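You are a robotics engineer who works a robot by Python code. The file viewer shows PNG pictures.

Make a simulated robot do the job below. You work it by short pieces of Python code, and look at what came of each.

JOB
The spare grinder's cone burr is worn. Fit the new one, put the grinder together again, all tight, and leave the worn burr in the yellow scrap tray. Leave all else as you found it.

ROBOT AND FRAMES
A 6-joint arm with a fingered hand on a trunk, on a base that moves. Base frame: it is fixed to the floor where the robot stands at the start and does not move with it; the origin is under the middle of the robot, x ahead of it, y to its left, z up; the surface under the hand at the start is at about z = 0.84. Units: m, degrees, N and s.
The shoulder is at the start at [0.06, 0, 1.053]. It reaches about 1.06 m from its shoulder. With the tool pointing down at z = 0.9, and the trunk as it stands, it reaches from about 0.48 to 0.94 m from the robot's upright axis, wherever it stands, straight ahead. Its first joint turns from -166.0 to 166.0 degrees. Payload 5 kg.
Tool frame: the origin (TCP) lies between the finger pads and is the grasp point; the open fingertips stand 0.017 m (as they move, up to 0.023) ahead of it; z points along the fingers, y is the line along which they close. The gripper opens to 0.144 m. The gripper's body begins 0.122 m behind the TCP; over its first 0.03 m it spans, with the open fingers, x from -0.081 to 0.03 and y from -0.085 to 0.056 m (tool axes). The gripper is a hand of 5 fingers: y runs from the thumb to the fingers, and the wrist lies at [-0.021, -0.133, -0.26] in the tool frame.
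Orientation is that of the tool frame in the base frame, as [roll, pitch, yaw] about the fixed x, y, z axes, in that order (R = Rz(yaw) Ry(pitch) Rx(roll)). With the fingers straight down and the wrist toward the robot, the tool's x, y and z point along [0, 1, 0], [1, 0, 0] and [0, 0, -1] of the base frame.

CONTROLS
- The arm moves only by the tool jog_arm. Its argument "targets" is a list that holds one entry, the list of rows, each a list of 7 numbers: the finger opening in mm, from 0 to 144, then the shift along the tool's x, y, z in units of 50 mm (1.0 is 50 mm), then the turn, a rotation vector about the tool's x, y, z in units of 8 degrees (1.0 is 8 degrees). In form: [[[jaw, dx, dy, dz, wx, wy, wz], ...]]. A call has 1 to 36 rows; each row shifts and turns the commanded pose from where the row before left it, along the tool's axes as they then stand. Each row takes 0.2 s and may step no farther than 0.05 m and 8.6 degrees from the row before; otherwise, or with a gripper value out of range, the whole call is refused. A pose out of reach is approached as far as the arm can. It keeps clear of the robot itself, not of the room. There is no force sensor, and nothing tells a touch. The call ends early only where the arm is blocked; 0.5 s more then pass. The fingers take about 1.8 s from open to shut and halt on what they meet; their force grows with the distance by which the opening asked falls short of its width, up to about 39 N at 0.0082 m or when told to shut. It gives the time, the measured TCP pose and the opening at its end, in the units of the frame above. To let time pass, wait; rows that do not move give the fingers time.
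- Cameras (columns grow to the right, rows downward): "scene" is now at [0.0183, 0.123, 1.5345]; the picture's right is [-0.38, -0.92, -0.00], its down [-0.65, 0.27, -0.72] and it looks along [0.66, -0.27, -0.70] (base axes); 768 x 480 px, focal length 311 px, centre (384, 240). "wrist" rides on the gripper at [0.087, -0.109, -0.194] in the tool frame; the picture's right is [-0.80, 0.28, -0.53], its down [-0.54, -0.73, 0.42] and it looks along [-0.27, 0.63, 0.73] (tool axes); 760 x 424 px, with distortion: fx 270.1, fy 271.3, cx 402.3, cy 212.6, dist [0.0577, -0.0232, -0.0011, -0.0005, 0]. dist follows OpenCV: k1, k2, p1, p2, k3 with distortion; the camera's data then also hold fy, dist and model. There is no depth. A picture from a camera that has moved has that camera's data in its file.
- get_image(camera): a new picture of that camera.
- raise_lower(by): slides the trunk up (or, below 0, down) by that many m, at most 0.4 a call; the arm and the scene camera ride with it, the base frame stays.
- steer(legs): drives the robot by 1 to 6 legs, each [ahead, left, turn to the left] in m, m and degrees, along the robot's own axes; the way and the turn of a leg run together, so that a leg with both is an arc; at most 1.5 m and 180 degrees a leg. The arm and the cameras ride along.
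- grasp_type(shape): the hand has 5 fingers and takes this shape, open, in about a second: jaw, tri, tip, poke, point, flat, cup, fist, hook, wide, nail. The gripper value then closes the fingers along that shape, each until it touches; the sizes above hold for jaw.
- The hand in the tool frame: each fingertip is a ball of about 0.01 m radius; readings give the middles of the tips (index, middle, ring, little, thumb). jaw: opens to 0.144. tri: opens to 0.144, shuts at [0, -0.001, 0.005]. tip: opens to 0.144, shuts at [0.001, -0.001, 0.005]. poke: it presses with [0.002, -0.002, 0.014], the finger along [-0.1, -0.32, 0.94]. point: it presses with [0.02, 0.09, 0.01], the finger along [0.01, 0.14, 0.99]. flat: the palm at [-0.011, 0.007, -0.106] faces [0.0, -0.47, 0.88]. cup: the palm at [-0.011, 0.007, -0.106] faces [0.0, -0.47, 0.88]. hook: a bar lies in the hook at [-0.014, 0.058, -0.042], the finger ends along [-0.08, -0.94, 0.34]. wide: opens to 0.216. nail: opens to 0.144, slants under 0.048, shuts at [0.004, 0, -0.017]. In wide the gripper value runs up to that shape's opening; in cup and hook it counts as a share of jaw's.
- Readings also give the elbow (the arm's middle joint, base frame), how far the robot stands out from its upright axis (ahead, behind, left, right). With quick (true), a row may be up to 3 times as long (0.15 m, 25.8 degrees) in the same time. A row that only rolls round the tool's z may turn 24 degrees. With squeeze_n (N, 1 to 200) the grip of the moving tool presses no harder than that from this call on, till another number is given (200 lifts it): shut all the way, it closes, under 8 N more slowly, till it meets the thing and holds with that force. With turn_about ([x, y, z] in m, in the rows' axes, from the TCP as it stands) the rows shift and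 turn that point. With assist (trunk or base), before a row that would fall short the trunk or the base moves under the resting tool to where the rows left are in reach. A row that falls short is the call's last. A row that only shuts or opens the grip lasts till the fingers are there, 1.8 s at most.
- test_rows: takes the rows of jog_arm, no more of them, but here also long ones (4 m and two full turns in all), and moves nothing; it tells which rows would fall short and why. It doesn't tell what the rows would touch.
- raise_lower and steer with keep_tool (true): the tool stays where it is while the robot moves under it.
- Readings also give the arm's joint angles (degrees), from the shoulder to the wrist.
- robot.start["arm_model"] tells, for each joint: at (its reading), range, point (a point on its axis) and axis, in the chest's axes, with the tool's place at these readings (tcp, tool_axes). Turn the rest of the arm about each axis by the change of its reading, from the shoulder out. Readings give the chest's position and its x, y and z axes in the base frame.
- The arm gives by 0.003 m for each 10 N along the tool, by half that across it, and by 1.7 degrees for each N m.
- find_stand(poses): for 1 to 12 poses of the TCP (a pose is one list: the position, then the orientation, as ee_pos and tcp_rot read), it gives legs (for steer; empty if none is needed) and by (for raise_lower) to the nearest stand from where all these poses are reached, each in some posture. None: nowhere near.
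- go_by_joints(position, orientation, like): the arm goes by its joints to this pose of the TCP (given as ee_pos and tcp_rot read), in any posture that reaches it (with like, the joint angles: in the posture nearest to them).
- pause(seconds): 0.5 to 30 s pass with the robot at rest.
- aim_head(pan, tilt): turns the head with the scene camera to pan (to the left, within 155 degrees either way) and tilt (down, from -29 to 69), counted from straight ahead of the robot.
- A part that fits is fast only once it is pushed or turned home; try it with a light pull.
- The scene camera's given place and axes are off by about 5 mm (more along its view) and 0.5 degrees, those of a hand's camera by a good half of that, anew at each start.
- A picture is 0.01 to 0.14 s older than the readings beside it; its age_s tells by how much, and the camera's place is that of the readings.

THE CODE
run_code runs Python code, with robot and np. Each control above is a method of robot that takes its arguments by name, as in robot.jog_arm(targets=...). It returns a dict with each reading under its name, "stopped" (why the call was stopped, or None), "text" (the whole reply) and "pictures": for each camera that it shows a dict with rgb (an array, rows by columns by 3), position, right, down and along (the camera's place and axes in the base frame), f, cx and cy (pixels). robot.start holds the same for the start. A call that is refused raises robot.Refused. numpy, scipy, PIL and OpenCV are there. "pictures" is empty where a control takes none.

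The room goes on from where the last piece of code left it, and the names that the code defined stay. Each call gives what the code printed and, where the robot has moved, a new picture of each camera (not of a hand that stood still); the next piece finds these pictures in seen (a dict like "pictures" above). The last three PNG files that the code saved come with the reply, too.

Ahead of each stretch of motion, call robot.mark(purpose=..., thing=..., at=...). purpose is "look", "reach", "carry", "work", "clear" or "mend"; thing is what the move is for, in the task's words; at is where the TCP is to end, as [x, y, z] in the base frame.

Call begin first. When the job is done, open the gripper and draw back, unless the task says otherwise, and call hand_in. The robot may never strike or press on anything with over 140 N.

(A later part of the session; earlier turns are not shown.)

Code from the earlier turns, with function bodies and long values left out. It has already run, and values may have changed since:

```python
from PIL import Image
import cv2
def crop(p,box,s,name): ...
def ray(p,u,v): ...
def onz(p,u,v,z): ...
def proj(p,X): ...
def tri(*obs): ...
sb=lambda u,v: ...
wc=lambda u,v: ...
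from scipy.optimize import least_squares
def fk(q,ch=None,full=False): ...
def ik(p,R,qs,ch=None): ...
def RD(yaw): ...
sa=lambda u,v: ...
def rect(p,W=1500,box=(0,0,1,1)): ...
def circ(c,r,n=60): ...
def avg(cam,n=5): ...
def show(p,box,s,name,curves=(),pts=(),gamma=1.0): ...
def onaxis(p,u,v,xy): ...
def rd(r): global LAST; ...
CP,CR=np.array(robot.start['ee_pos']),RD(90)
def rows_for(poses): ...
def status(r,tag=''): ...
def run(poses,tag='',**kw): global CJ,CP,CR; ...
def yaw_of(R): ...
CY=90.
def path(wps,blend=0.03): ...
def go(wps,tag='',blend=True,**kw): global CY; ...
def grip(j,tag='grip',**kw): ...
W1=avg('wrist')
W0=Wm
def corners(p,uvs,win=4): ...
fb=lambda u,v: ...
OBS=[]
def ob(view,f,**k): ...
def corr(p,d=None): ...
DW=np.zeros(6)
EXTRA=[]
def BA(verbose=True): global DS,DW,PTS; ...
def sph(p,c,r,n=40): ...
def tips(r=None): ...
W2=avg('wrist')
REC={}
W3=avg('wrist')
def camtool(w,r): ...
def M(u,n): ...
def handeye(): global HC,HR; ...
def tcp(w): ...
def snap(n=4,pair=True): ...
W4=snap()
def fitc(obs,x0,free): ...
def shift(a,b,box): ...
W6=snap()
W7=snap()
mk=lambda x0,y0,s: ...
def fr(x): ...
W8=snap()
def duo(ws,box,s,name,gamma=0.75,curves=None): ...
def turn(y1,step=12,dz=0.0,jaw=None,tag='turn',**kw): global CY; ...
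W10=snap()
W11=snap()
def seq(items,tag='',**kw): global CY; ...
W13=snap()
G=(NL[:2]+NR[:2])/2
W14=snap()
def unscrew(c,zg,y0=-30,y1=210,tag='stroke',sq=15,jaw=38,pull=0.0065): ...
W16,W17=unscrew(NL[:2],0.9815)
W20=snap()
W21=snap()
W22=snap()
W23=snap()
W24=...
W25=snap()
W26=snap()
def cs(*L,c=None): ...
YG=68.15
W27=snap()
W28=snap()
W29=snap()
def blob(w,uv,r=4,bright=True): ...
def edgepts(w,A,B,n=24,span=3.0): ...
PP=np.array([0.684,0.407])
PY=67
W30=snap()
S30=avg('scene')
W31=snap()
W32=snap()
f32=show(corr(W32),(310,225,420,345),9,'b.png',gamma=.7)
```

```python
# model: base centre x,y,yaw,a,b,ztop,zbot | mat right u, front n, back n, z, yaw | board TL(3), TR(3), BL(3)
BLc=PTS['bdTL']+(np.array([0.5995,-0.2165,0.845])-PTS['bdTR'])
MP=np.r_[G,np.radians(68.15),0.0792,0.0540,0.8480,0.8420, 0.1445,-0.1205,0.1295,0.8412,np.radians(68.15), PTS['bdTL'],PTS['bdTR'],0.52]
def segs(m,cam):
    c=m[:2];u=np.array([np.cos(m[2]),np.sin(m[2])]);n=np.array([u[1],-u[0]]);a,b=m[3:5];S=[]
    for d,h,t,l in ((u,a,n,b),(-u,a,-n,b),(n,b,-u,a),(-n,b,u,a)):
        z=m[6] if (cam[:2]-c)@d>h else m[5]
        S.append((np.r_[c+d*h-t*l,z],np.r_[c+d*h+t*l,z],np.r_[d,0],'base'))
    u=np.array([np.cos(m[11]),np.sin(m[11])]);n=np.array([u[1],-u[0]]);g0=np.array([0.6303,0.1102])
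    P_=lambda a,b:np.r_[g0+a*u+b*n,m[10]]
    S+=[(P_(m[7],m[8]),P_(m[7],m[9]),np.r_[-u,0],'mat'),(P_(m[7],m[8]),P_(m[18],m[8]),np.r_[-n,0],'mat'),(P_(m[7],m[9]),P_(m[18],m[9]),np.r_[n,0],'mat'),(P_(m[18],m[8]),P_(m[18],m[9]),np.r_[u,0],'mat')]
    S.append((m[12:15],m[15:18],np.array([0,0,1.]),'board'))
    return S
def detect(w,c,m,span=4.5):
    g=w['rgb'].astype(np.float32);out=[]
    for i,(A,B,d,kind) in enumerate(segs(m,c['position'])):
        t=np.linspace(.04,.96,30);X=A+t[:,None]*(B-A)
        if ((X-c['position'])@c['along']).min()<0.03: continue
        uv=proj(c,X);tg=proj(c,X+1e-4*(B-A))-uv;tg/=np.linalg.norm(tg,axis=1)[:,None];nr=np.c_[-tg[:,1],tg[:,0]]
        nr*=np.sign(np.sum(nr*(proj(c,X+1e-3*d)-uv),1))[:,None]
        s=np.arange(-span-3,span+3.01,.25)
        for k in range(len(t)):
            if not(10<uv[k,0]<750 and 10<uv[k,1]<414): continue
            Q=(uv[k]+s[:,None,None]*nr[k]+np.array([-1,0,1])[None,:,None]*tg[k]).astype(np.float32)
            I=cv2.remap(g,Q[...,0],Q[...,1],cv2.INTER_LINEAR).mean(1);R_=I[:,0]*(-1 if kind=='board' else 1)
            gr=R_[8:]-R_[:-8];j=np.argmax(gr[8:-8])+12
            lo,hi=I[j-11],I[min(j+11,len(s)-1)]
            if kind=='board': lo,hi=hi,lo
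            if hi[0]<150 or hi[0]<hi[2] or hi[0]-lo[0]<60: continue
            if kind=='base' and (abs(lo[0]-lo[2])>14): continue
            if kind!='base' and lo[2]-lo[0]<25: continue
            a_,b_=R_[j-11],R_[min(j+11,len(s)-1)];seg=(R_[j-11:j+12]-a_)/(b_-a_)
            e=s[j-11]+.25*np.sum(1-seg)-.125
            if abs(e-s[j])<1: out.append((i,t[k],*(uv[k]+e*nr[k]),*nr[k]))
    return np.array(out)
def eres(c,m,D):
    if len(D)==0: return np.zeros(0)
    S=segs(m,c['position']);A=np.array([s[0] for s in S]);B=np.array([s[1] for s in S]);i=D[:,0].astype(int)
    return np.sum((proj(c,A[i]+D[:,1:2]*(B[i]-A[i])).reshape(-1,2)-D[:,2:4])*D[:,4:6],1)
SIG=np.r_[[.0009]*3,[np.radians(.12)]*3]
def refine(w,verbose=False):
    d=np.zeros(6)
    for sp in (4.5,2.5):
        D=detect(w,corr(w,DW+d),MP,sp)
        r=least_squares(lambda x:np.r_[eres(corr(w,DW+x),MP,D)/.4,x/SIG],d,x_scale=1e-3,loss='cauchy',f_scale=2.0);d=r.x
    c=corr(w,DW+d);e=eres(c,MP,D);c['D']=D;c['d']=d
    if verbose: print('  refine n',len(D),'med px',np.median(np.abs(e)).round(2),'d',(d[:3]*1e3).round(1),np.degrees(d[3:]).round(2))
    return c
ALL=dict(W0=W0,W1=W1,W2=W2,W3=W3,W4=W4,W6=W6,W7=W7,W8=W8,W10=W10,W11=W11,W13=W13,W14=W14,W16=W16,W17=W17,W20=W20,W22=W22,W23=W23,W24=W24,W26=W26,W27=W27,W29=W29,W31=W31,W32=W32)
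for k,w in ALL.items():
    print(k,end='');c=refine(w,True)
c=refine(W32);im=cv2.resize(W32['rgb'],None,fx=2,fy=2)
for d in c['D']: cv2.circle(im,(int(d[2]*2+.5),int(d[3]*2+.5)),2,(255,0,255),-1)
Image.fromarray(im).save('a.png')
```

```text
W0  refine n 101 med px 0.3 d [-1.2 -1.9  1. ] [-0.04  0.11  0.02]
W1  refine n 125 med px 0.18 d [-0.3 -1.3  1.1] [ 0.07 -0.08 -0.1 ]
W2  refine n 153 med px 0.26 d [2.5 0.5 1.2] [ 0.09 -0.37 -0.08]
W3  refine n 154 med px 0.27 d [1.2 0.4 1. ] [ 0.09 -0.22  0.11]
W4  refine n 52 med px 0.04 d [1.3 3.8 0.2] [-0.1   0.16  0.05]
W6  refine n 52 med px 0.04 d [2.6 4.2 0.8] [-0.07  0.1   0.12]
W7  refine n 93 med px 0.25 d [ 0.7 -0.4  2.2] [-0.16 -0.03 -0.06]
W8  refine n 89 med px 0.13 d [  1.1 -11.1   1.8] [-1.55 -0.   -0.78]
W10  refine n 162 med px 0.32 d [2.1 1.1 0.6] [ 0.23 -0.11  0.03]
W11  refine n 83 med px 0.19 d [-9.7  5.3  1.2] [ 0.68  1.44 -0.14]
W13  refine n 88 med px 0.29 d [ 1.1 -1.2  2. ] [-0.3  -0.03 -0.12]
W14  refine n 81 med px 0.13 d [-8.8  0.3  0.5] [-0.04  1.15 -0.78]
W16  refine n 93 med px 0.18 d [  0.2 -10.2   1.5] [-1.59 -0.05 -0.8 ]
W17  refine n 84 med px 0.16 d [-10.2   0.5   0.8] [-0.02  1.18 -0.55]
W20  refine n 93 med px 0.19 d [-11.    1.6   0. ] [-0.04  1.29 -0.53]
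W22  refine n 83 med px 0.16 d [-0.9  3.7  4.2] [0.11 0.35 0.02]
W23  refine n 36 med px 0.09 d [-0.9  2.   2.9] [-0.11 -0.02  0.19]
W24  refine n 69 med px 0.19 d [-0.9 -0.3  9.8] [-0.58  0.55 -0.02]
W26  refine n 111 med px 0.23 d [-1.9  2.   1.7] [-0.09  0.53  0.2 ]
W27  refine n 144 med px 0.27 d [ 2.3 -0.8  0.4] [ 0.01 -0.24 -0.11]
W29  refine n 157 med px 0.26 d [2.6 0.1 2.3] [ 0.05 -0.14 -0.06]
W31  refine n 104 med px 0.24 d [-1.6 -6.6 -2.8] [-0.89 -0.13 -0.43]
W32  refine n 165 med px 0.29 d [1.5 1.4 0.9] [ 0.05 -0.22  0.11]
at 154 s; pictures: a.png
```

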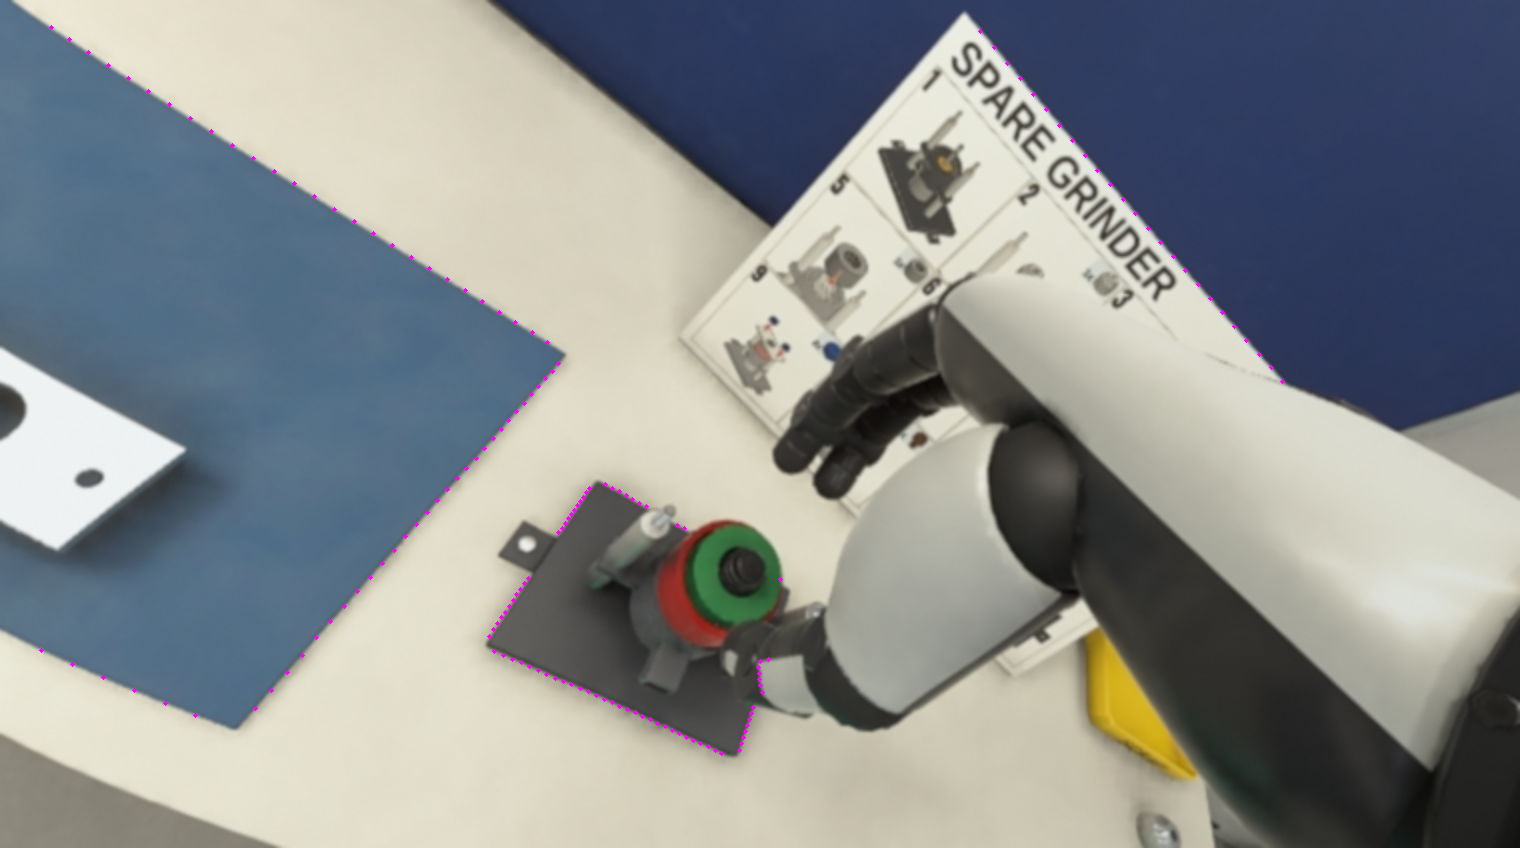

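```python
from scipy.sparse import lil_matrix
rob=lambda e,s=0.3:np.sign(e)*np.sqrt(2*np.log1p((e/s)**2/2))*0.6
def refine(w,verbose=False):
    d=np.zeros(6)
    for sp in (4.5,2.5):
        D=detect(w,corr(w,DW+d),MP,sp)
        r=least_squares(lambda x:np.r_[rob(eres(corr(w,DW+x),MP,D),0.6 if sp>3 else .3),x/SIG],d,x_scale=1e-3);d=r.x
    c=corr(w,DW+d);e=eres(c,MP,D);c['D']=D;c['d']=d
    c['tcp']=tcp(w)[0]+np.c_[w['right'],w['down'],w['along']]@(d[:3]+np.cross(d[3:],-HR.T@HC))
    if verbose: print('  refine n',len(D),'med px',np.median(np.abs(e)).round(2),'d',(d[:3]*1e3).round(1),np.degrees(d[3:]).round(2),'tcp',c['tcp'],('err '+str(((c['tcp']-w['cp'])*1e3).round(1))) if 'cp' in w else '')
    return c
def EBA(ALL):
    global MP,DW,PTS
    ks=list(ALL);C={k:refine(ALL[k]) for k in ks};nm=len(MP)
    names=['nutL','nutR','pFL','pBL','pFR','pBR','screwL','screwR','burr','tabRf','tabRb','tabLf','tabLb']
    oo={k:[o for o in OBS if o[0]==k and o[1] in names] for k in ks}
    M0=MP.copy();n0=nm+6+3*len(names)
    def blocks(x):
        m=x[:nm];dw=x[nm:nm+6];X=dict(zip(names,x[nm+6:n0].reshape(-1,3)));dv=x[n0:].reshape(-1,6);B=[]
        for k,d in zip(ks,dv):
            c=corr(ALL[k],dw+d);b=[rob(eres(c,m,C[k]['D'])),d/SIG]
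            if oo[k]: b.append((proj(c,np.array([X[o[1]] for o in oo[k]])).reshape(-1,2)-np.array([o[2] for o in oo[k]])).ravel()/.3)
            B.append(np.concatenate(b))
        B.append(np.r_[(m-M0)/.01,dw[:3]/.003,dw[3:]/np.radians(.3),EXTRA[0](X,dw)*2,np.concatenate([X[n]-PTS[n] for n in names])/.01])
        return B
    x0=np.r_[MP,DW,np.concatenate([PTS[n] for n in names]),np.concatenate([C[k]['d'] for k in ks])]
    B=blocks(x0);Sp=lil_matrix((sum(map(len,B)),len(x0)));Sp[:,:n0]=1;i=0
    for j,b in enumerate(B[:-1]): Sp[i:i+len(b),n0+6*j:n0+6*j+6]=1;i+=len(b)
    from scipy.optimize._numdiff import approx_derivative,group_columns
    gr=group_columns(Sp);F=lambda x:np.concatenate(blocks(x))
    r=least_squares(F,x0,jac=lambda x:approx_derivative(F,x,method='2-point',abs_step=1e-6,sparsity=(Sp,gr)).toarray(),x_scale=1e-3,max_nfev=25)
    MP=r.x[:nm];DW=r.x[nm:nm+6];PTS.update(zip(names,r.x[nm+6:n0].reshape(-1,3)))
    print('MP',MP,np.degrees(MP[[2,11]]));print('DW',DW[:3]*1e3,np.degrees(DW[3:]));print({n:PTS[n] for n in names})
EBA(ALL);EBA(ALL)
for k,w in ALL.items():
    print(k,end='');c=refine(w,True)
```

```text
MP [ 0.6301  0.1103  1.1928  0.0802  0.0551  0.8482  0.841   0.1446 -0.1203
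  0.1298  0.8409  1.1925  0.9706  0.0293  1.1046  0.7174 -0.3059  1.1057
  0.5248] [68.3405 68.3263]
DW [ 2.4961 -0.3023  0.0206] [-0.0122  0.0555  0.0724]
{'nutL': array([0.6479, 0.155 , 0.9788]), 'nutR': array([0.6123, 0.066 , 0.9794]), 'pFL': array([0.6279, 0.1773, 0.9626]), 'pBL': array([0.678 , 0.1579, 0.9634]), 'pFR': array([0.5826, 0.0633, 0.9626]), 'pBR': array([0.6321, 0.0432, 0.9641]), 'screwL': array([0.6635, 0.1959, 0.8467]), 'screwR': array([0.5959, 0.0254, 0.8459]), 'burr': array([ 0.4759, -0.3583,  0.8645]), 'tabRf': array([0.582 , 0.0203, 0.8421]), 'tabRb': array([0.6033, 0.0119, 0.8424]), 'tabLf': array([0.6565, 0.2091, 0.8435]), 'tabLb': array([0.6783, 0.2002, 0.8423])}
MP [ 0.6301  0.1103  1.1929  0.0801  0.0551  0.8483  0.841   0.1447 -0.1203
  0.1298  0.841   1.1926  0.9706  0.0296  1.1048  0.7172 -0.3058  1.1058
  0.5248] [68.3494 68.332 ]
DW [ 2.4914 -0.2421 -0.0633] [0.0013 0.0602 0.0709]
{'nutL': array([0.6479, 0.1551, 0.9788]), 'nutR': array([0.6123, 0.066 , 0.9794]), 'pFL': array([0.6279, 0.1773, 0.9625]), 'pBL': array([0.678 , 0.158 , 0.9634]), 'pFR': array([0.5826, 0.0633, 0.9626]), 'pBR': array([0.6321, 0.0432, 0.9641]), 'screwL': array([0.6636, 0.196 , 0.8467]), 'screwR': array([0.5959, 0.0254, 0.8459]), 'burr': array([ 0.4759, -0.3583,  0.8645]), 'tabRf': array([0.582 , 0.0203, 0.8421]), 'tabRb': array([0.6033, 0.0119, 0.8424]), 'tabLf': array([0.6565, 0.2092, 0.8436]), 'tabLb': array([0.6783, 0.2002, 0.8423])}
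W0  refine n 102 med px 0.09 d [ 0.3  0.  -0.1] [ 0.05 -0.    0.06] tcp [ 0.4174 -0.2994  1.11  ] 
W1  refine n 126 med px 0.06 d [-0.3 -0.9 -0.5] [ 0.07 -0.11 -0.05] tcp [ 0.5654 -0.0042  1.0854] 
W2  refine n 154 med px 0.08 d [-0.1  0.6 -0.1] [ 0.08 -0.09 -0.04] tcp [0.6303 0.109  1.0202] 
W3  refine n 154 med px 0.07 d [-0.6 -0.2 -0.3] [ 0.01 -0.02  0.11] tcp [0.6302 0.1096 1.0312] 
W4  refine n 52 med px 0.04 d [-0.3  0.1 -0.1] [ 0.   -0.04 -0.01] tcp [0.7217 0.5132 0.9191] err [-0.5 -0.6 -0.9]
W6  refine n 52 med px 0.05 d [0.4 0.2 0.8] [ 0.01 -0.01  0.04] tcp [0.7226 0.5136 0.9022] err [ 0.4 -0.1 -0.3]
W7  refine n 94 med px 0.07 d [ 0.1 -0.1  0.5] [0.04 0.02 0.01] tcp [0.6482 0.1538 1.0055] err [0.8 0.3 0.5]
W8  refine n 88 med px 0.08 d [ 0.4 -0.3  0.1] [0.04 0.07 0.04] tcp [0.6494 0.1538 0.9816] err [ 1.6 -0.5  3.1]
W10  refine n 162 med px 0.08 d [ 0.6 -0.7 -0.6] [-0.01  0.05 -0.  ] tcp [0.6496 0.1574 0.9817] err [1.8 3.1 3.2]
W11  refine n 83 med px 0.06 d [ 0.2 -0.6  0.2] [0.06 0.04 0.02] tcp [0.6461 0.1549 0.982 ] err [-1.7  0.6  3.5]
W13  refine n 88 med px 0.08 d [ 0.3 -0.   0.5] [ 0.02  0.03 -0.02] tcp [0.649  0.1539 0.9809] err [ 1.9 -0.7  3.4]
W14  refine n 83 med px 0.06 d [ 0.6  0.2 -0.1] [ 0.01  0.06 -0.12] tcp [0.6465 0.1529 0.9839] err [-1.6 -1.7 -0.1]
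W16  refine n 92 med px 0.09 d [-0.2  0.6 -0.4] [-0.03 -0.03 -0.02] tcp [0.6487 0.155  0.9826] err [0.6 0.4 1.1]
W17  refine n 87 med px 0.07 d [-0.7 -0.4 -0.4] [-0.04  0.02  0.03] tcp [0.6481 0.153  0.9849] err [-0.  -1.6 -3.1]
W20  refine n 94 med px 0.08 d [-0.4  0.2 -0.7] [-0.14  0.04  0.04] tcp [0.6497 0.1549 1.0085] err [1.6 0.3 0.5]
W22  refine n 83 med px 0.05 d [-0.7  0.5  1.2] [ 0.02 -0.03 -0.11] tcp [0.6961 0.4401 0.8598] err [ 2.4 -0.3  0.8]
W23  refine n 34 med px 0.06 d [-0.8  0.1 -0.5] [-0.06 -0.07  0.07] tcp [0.6134 0.0647 0.9832] err [ 0.9 -1.   1.2]
W24  refine n 67 med px 0.12 d [ 0.3 -0.   0.7] [-0.05  0.16 -0.02] tcp [0.6125 0.0647 0.9827] err [-0.  -1.   0.7]
W26  refine n 110 med px 0.05 d [-0.   0.4 -0.4] [ 0.   -0.07  0.08] tcp [0.6684 0.3751 0.86  ] err [ 0.9 -0.5 -0.5]
W27  refine n 143 med px 0.08 d [ 0.  -0.9 -0.9] [-0.03  0.04 -0.06] tcp [0.6312 0.1094 0.9657] err [ 0.9 -0.7  0.7]
W29  refine n 156 med px 0.07 d [ 0.6 -0.2  0.9] [-0.01  0.1  -0.03] tcp [0.6321 0.1106 0.9981] err [1.5 0.2 1.1]
W31  refine n 133 med px 0.11 d [-0.4  0.9  0.5] [-0.01  0.   -0.14] tcp [0.6843 0.4072 0.8633] err [ 0.3  0.2 -1.2]
W32  refine n 163 med px 0.07 d [-0.1  0.4 -0.5] [-0.08 -0.04  0.09] tcp [0.6314 0.1094 1.006 ] err [ 1.  -0.7  1. ]
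at 154 s; pictures: none, as the robot has not moved
```

```python
NL=PTS['nutL'].copy();NR=PTS['nutR'].copy();G=np.array([0.6301,0.11045]);YG=68.3
U=np.array([np.cos(np.radians(YG)),np.sin(np.radians(YG))]);N=np.array([U[1],-U[0]])
BIAS=np.array([0.0009,-0.0004,0.0006])
c32=refine(W32)
gt=[f32(*a) for a in [(510,335),(600,362),(680,440),(722,540),(724,620),(690,715),(330,530),(350,440),(420,365),(355,640),(420,735),(500,775)]]
print('green top',fitc([(c32,gt)],[*G,.957,.0245],[2,3]),fitc([(c32,gt)],[*G,.957,.0245],[0,1,3]))
gh=[f32(*a) for a in [(447,540),(470,470),(530,437),(475,620),(545,660),(620,635)]]
print('green hole',fitc([(c32,gh)],[*G,.957,.012],[2,3]))
L=[(0.945,.029),(0.921,.029),(0.957,.0245),(0.9712,.0058),(0.921,.034)]
show(c32,(310,245,410,345),10,'a.png',cs(*L)+[circ([*NL[:2],0.959],.007),circ([*NL[:2],0.9785],.0025)],gamma=.7);
```

```text
green top (array([0.6301, 0.1105, 0.9564, 0.0239]), array([ 0.35, -0.36, -0.81, -0.18,  0.3 ,  1.  ,  0.13,  0.53,  0.15,
       -0.61, -0.23, -0.27])) (array([0.6299, 0.1107, 0.957 , 0.0238]), array([ 0.38, -0.33, -0.8 , -0.19,  0.28,  0.97,  0.14,  0.55,  0.18,
       -0.62, -0.25, -0.3 ]))
green hole (array([0.6301, 0.1105, 0.9594, 0.0121]), array([-0.02, -0.1 , -0.3 ,  0.04,  0.04,  0.33]))
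at 154 s; pictures: a.png
```

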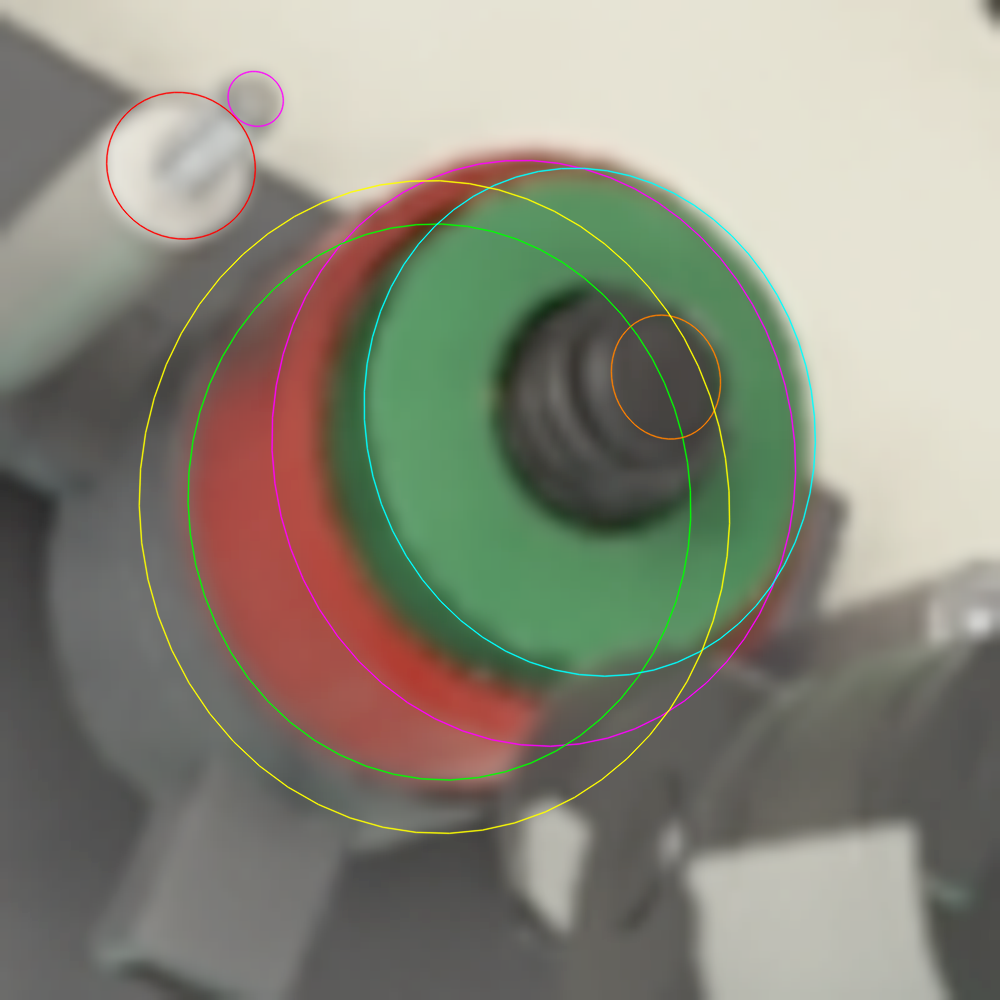

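```python
def T(xy,z): return np.r_[xy[:2],z]-BIAS
def look(n=4):
    w=avg('wrist',n);w['cp']=CP.copy();w['cy_']=CY;w['tips']=LAST['fingertips'];c=refine(w,True);c['raw']=w;return c
def duo(ws,box,s,name,gamma=0.75,curves=None):
    ims=[]
    for i,w in enumerate(ws):
        show(w if 'D' in w else corr(w),box,s,name,gamma=gamma,curves=curves[i] if curves else ());ims.append(np.array(Image.open(name)))
    Image.fromarray(np.concatenate(ims,1)).save(name)
go([(T(G,0.9612),YG,64,0.014)],'at green');a=look()
r=grip(0,squeeze_n=10);print(r['fingertips']);b=look()
REC['green']=dict(cp=CP.copy(),W=b,Wopen=a)
GP=M(.32,.055)
robot.mark(purpose='carry',thing='green ring of the grinder',at=[*GP,0.862])
go([(T(G,0.968),YG,0,0.004)],'try',blend=False);c=look()
duo([a,b,c],(335,215,435,335),5,'a.png')
```

```text
at green t 155.0 pos [0.6297 0.1102 0.9597] err mm [ 0.5 -0.6 -0.9] rot err [0.04 0.09 0.1 ] yaw 68.4 grip 0.063 
  refine n 151 med px 0.09 d [-0.1  0.  -0.6] [-0.08 -0.02 -0.13] tcp [0.63   0.1109 0.9608] err [0.8 0.1 0.2]
grip t 156.3 pos [0.6298 0.1098 0.9614] err mm [ 0.6 -1.   0.8] rot err [ 0.09 -0.04  0.1 ] yaw 68.4 grip 0.0426 
[[0.0126, 0.0283, 0.0062], [-0.0125, 0.0304, 0.0053], [-0.0351, -0.0101, -0.08], [-0.0517, -0.0121, -0.0884], [-0.0002, -0.0343, 0.0034]]
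  refine n 155 med px 0.08 d [ 0.2 -1.5 -0.5] [ 0.06  0.11 -0.04] tcp [0.6303 0.1109 0.9619] err [1.1 0.  1.3]
try t 157.3 pos [0.6286 0.1093 0.9676] err mm [-0.6 -1.6  0.2] rot err [0.  0.  0.1] yaw 68.4 grip 0.0392 
  refine n 154 med px 0.09 d [-1.5 -0.2  0.3] [-0.08 -0.11 -0.06] tcp [0.6293 0.1109 0.9683] err [0.1 0.1 0.9]
at 157 s; pictures: scene, wrist, a.png
```

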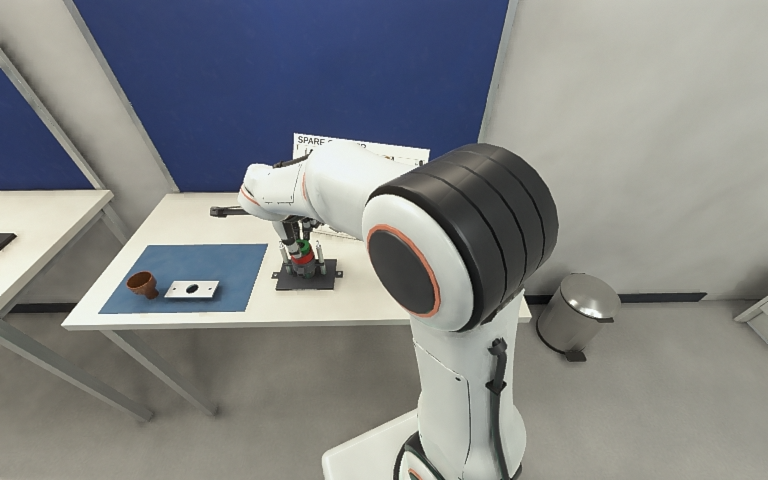

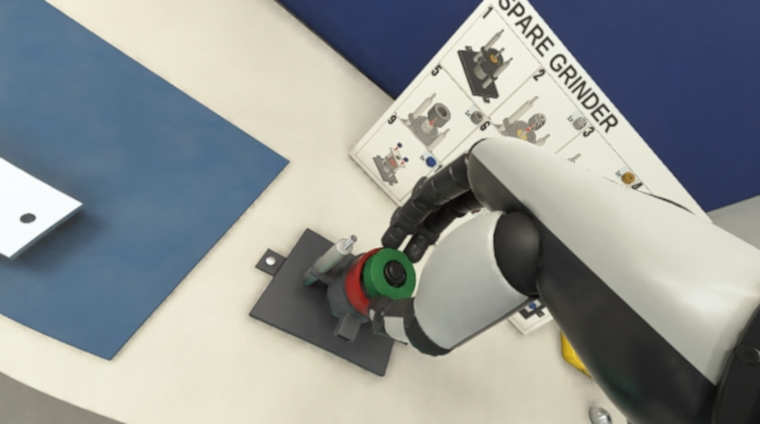

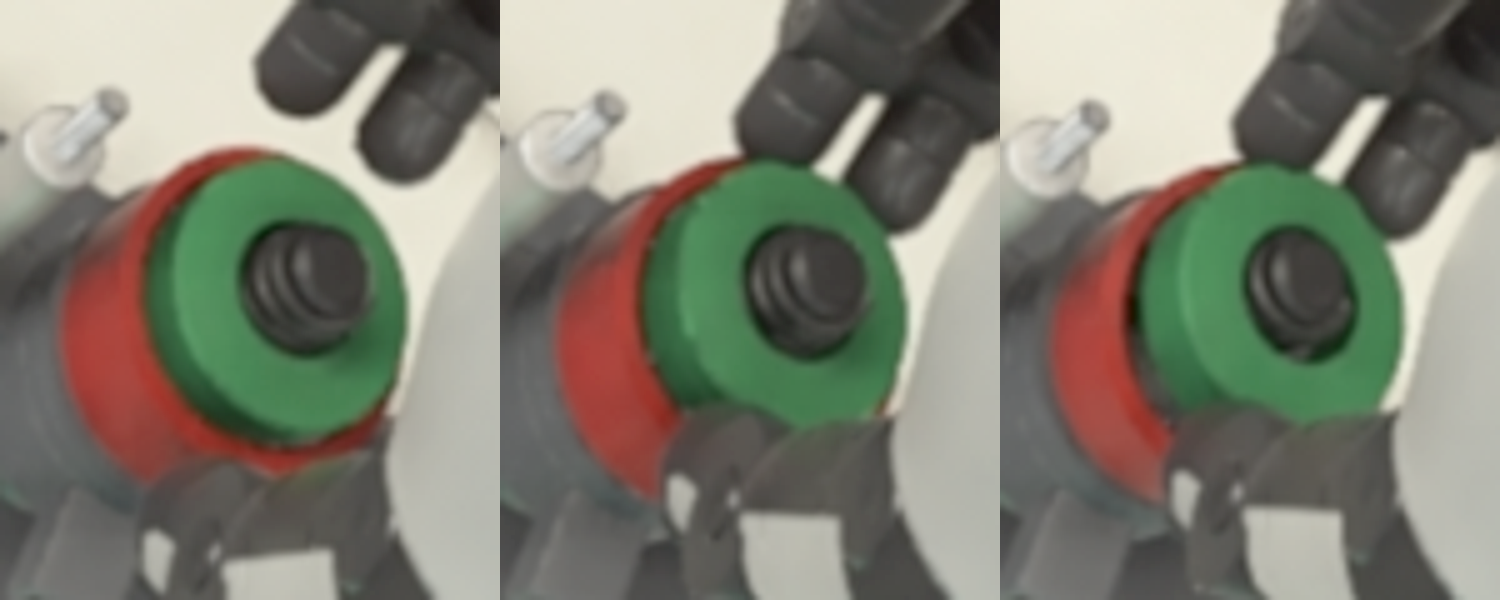

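```python
go([(T(G,1.005),YG,0,0.009)],'lift',blend=False);d=look();REC['green']['Wup']=d
t=d['tcp']
fd=show(d,(315,235,425,340),9,'a.png',[circ([*t[:2],t[2]-.004],.0238),circ([*t[:2],t[2]-.018],.0238)]+cs((.945,.030),(.943,.024)),gamma=.7)
S=avg('scene');show(corr(S),(275,215,335,285),12,'b.png',gamma=.7);
```

```text
lift t 158.7 pos [0.6287 0.1104 1.006 ] err mm [-0.5 -0.5  1.6] rot err [ 0.06 -0.13 -0.2 ] yaw 68.1 grip 0.039 
  refine n 166 med px 0.07 d [0.3 0.4 0.5] [-0.07 -0.05 -0.05] tcp [0.6293 0.111  1.0054] err [0.1 0.1 1. ]
at 159 s; pictures: scene, wrist, a.png, b.png
```

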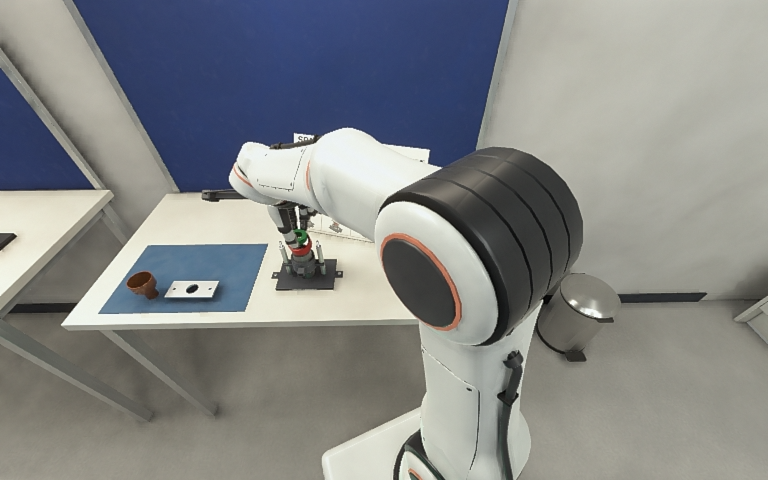

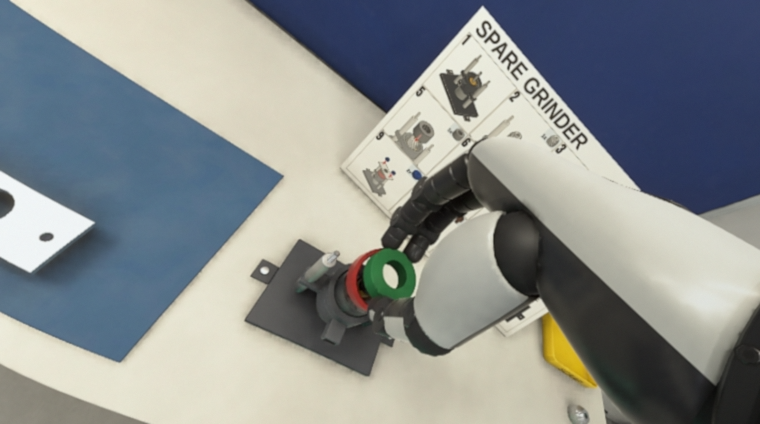

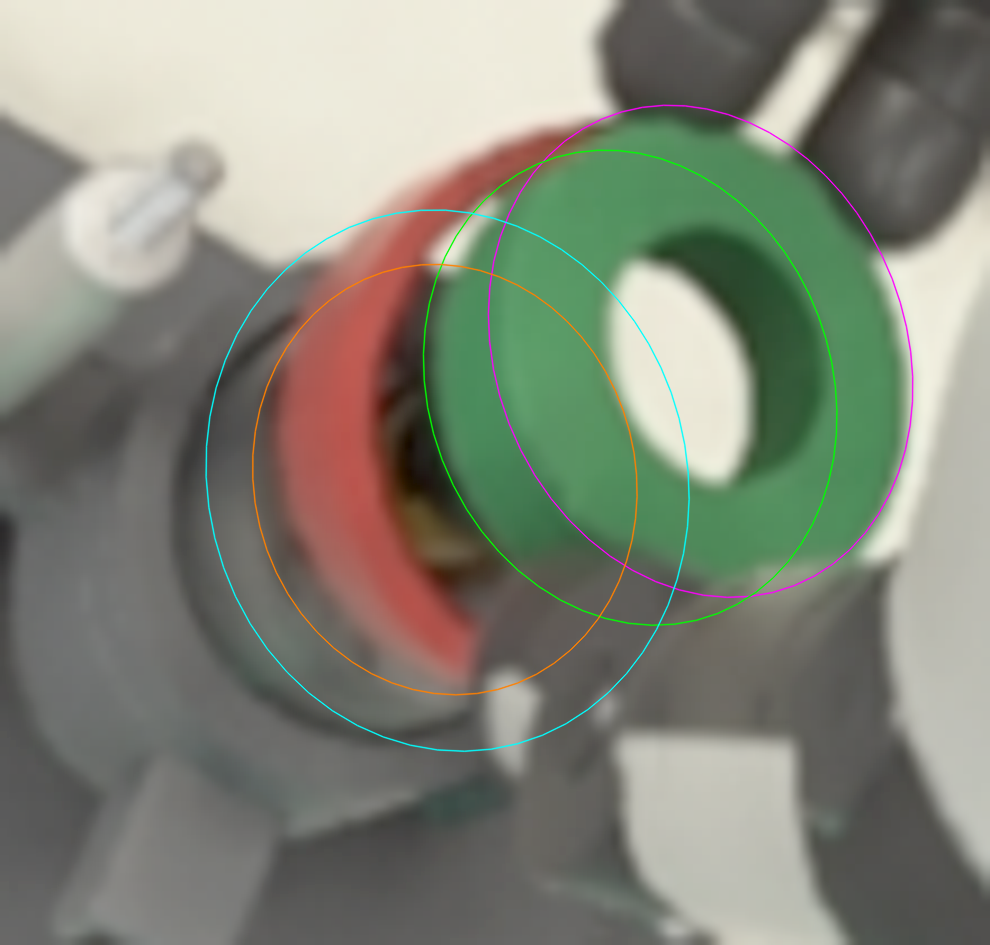

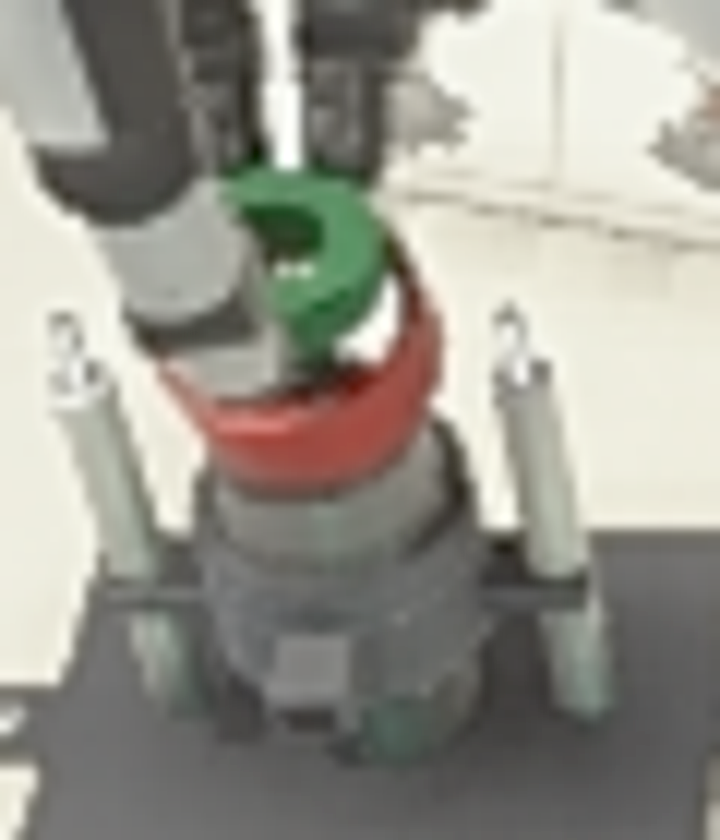

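```python
Sd=corr(avg('scene',8));d=look(8)
fs_=show(Sd,(280,222,322,272),22,'b.png',gamma=.8)
fd=show(d,(330,238,425,330),11,'a.png',gamma=.8)
duo([a,b,c,d],(335,235,425,325),4,'c.png')
print(LAST['fingertips'])
```

```text
refine n 166 med px 0.07 d [0.3 0.4 0.5] [-0.07 -0.05 -0.05] tcp [0.6293 0.111  1.0054] err [0.1 0.1 1. ]
[[0.0126, 0.0283, 0.0062], [-0.0134, 0.0288, 0.0049], [-0.0352, -0.0072, -0.0918], [-0.0533, -0.0084, -0.1007], [-0.001, -0.0323, 0.0038]]
at 159 s; pictures: b.png, a.png, c.png
```

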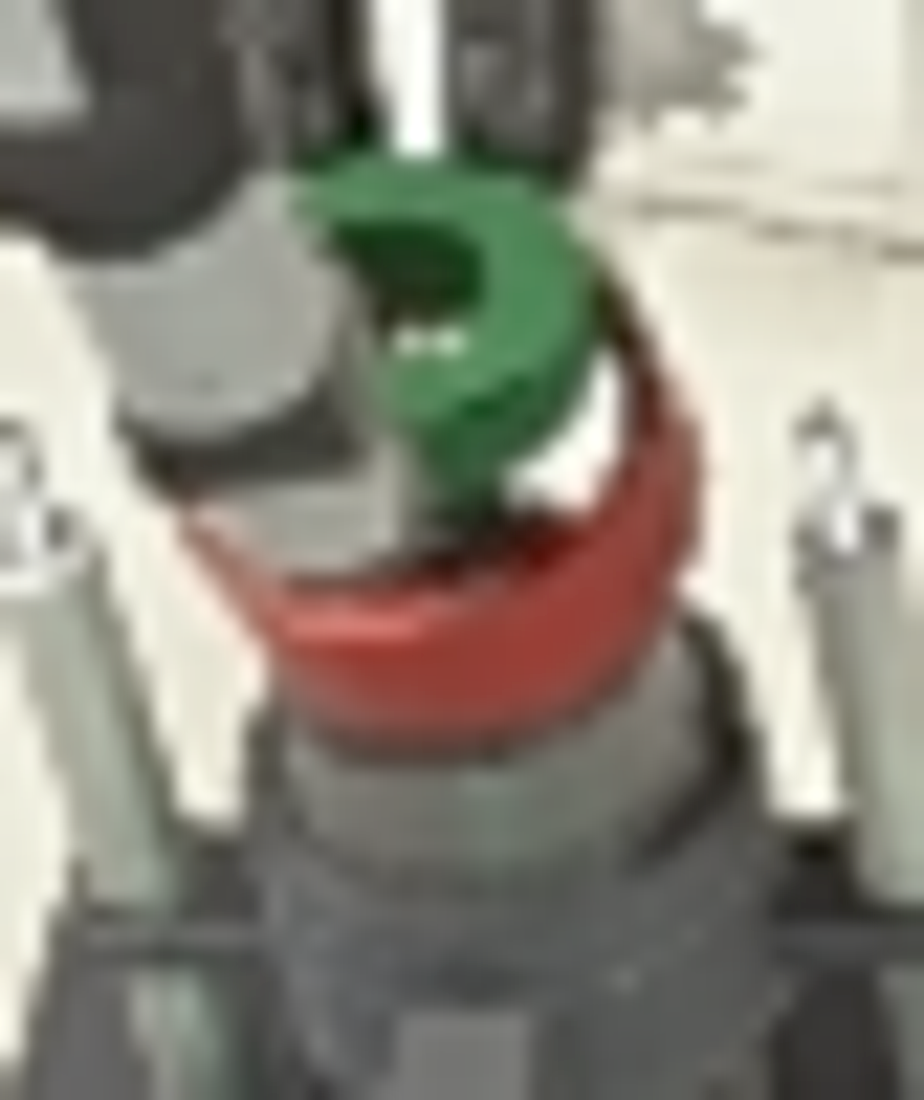

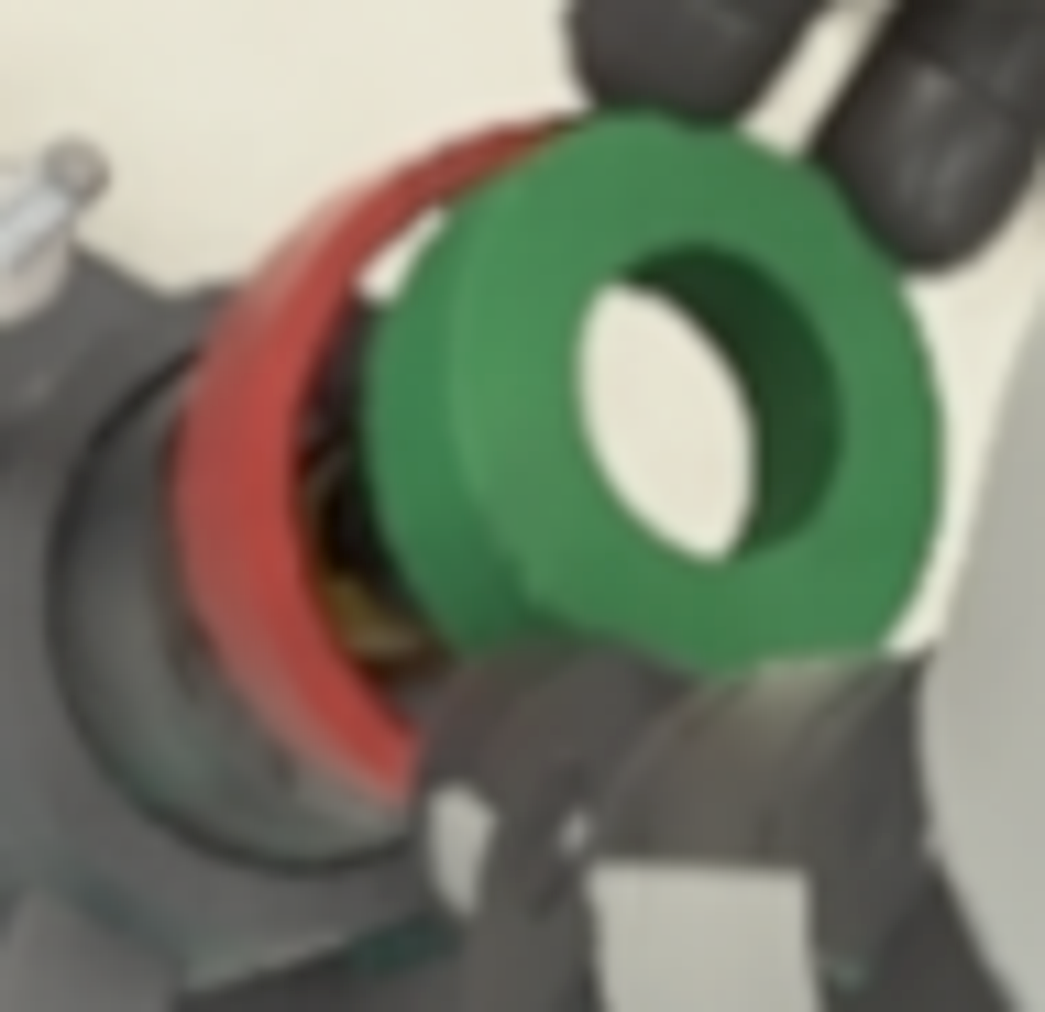

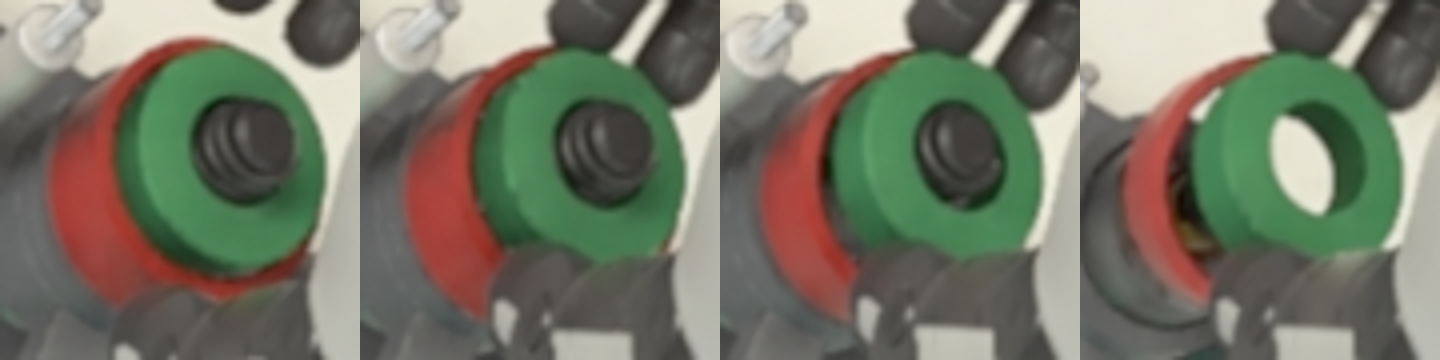

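```python
def tcirc(c,ax,r,n=120):
    ax=np.array(ax)/np.linalg.norm(ax);e1=np.cross(ax,[0,1,0]);e1/=np.linalg.norm(e1);e2=np.cross(ax,e1)
    t=np.linspace(0,2*np.pi,n)[:,None];return np.array(c)+r*(np.cos(t)*e1+np.sin(t)*e2)
def pdist(w,C,uv):
    q=proj(w,C);a_,b_=q[:-1],q[1:];v=b_-a_;t=np.clip(np.sum((uv-a_)*v,1)/np.sum(v*v,1),0,1)
    return np.min(np.linalg.norm(a_+t[:,None]*v-uv,axis=1))
E=[(d,'ti',[fd(*q) for q in [(440,205),(355,280),(305,380),(293,480),(305,590),(350,680),(410,735)]]),
   (d,'to',[fd(*q) for q in [(570,115),(480,128),(400,162)]]),
   (d,'bo',[fd(*q) for q in [(178,410),(168,500),(185,600),(230,700),(300,770)]]),
   (Sd,'bo',[fs_(*q) for q in [(330,735),(420,760),(520,745),(620,670),(690,560)]]),
   (Sd,'ti',[fs_(*q) for q in [(300,597),(400,597),(500,575),(590,515),(625,440)]])]
def red(x):
    ax=np.r_[x[3:5],1];ax/=np.linalg.norm(ax)
    return dict(ti=tcirc(x[:3],ax,x[5]),to=tcirc(x[:3],ax,.030),bo=tcirc(x[:3]-ax*x[6],ax,.030),bi=tcirc(x[:3]-ax*x[6],ax,x[5]))
def f(x):
    C=red(x);return [pdist(w,C[k],np.array(uv)) for w,k,L in E for uv in L]+[(x[5]-.0265)/.002,(x[6]-.026)/.003]
r=least_squares(f,[*G,.975,-.35,.15,.0265,.026],x_scale=[1e-3]*3+[.03,.03,1e-3,1e-3]);x=r.x;print(x,np.round(r.fun,1))
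C=red(x)
for k in C:
    n_=(C[k][:,:2]-G)@N;u_=(C[k][:,:2]-G)@U;i,j=np.argmin(C[k][:,2]),np.argmax(C[k][:,2])
    print(k,'low u,n,z',u_[i].round(4),n_[i].round(4),C[k][i,2].round(4),'high',u_[j].round(4),n_[j].round(4),C[k][j,2].round(4))
print('tilt',np.degrees(np.arctan(np.hypot(*x[3:5]))))
show(d,(330,238,425,330),11,'a.png',list(C.values())+cs((.944,.0245),(.921,.0245)),gamma=.8)
show(Sd,(280,222,322,272),22,'b.png',list(C.values())+cs((.944,.0245),(.921,.0245)),gamma=.8);
```

```text
[ 0.6274  0.1101  0.9813 -0.2354  0.1546  0.0256  0.0257] [ 0.1  0.1  0.1  0.3  0.2  0.2  0.3  0.4  0.1  0.3  0.   0.   0.3  0.
  0.2  0.4  0.6  0.5  0.4  0.9  0.   0.5  0.1  0.4  0.1 -0.5 -0.1]
ti low u,n,z 0.004 -0.0263 0.9744 high -0.006 0.0218 0.9883
to low u,n,z 0.005 -0.0305 0.9732 high -0.0069 0.026 0.9895
bo low u,n,z 0.0036 -0.0237 0.9485 high -0.0083 0.0328 0.9647
bi low u,n,z 0.0026 -0.0195 0.9497 high -0.0074 0.0286 0.9635
tilt 15.729428506727785
at 159 s; pictures: a.png, b.png
```

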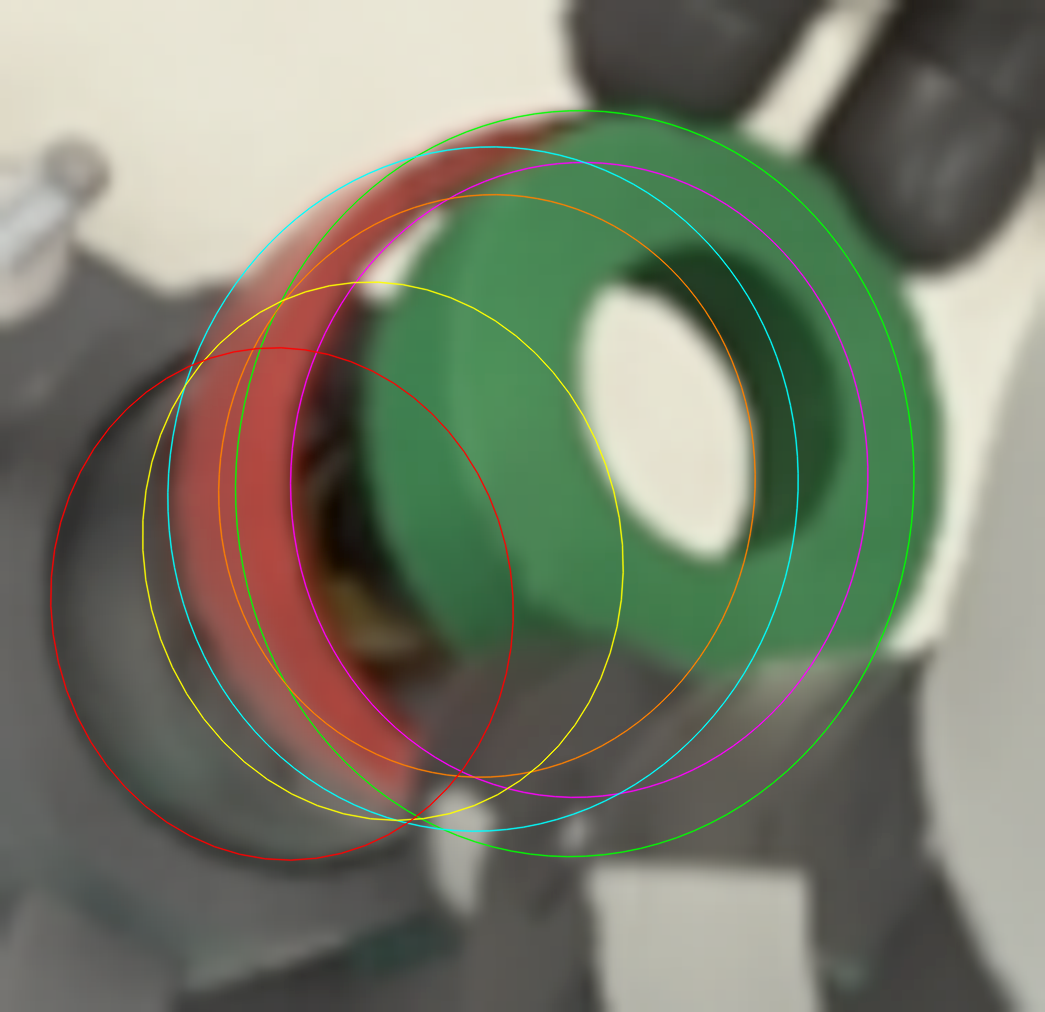

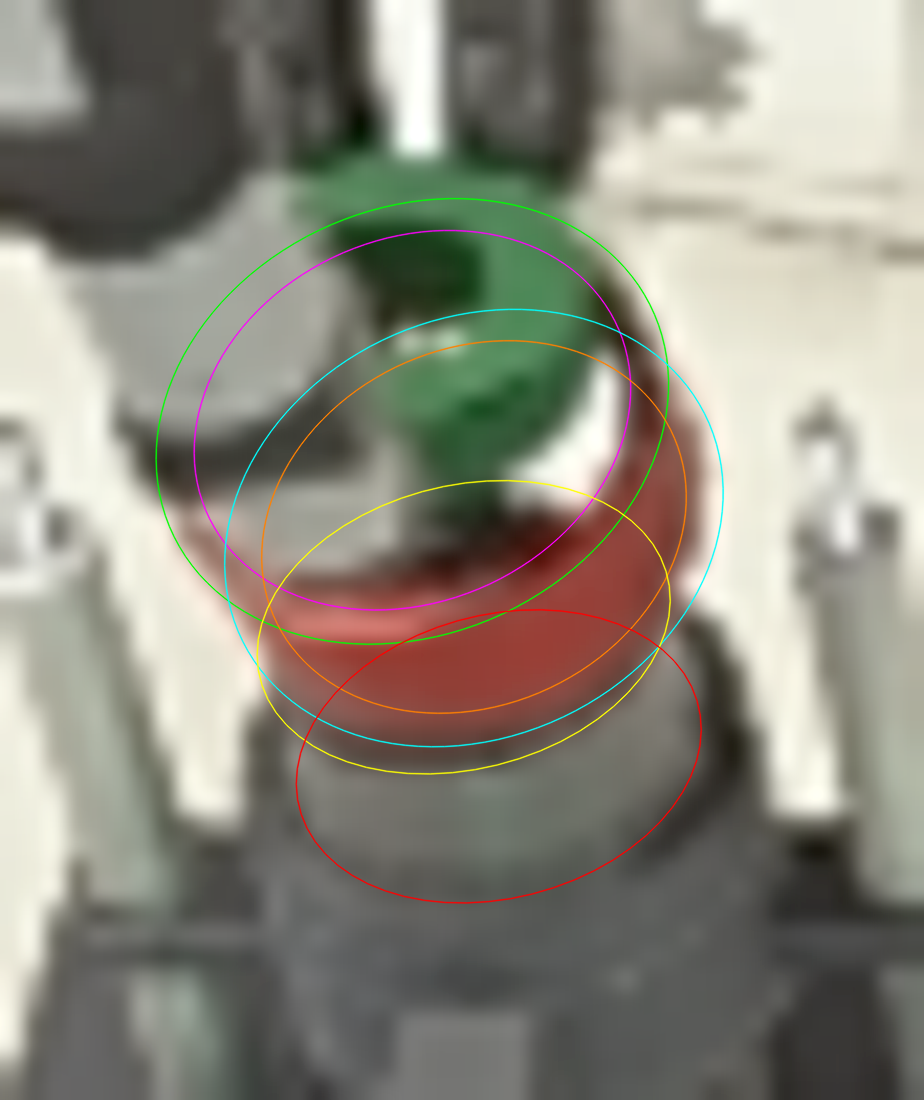

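```python
robot.mark(purpose='mend',thing='red sleeve, lifted along with the green ring',at=[*G,0.962])
Gm=G+0.0017*N
go([(T(Gm,0.992),YG,0,0.004)],'lower',blend=False);e1=look();S=corr(avg('scene'))
duo([d,e1],(330,238,425,330),7,'a.png');duo([Sd,S],(280,222,322,272),14,'b.png') if False else None
show(S,(280,222,322,272),18,'b.png',gamma=.8);
```

```text
lower t 159.7 pos [0.6308 0.1079 0.9915] err mm [ 0.  -2.3  0.1] rot err [-0.09  0.04 -0.1 ] yaw 68.2 grip 0.0391 
  refine n 162 med px 0.09 d [ 0.7 -0.2  1. ] [-0.02  0.01 -0.03] tcp [0.6308 0.1096 0.992 ] err [-0.  -0.7  0.6]
at 160 s; pictures: scene, wrist, a.png, b.png
```

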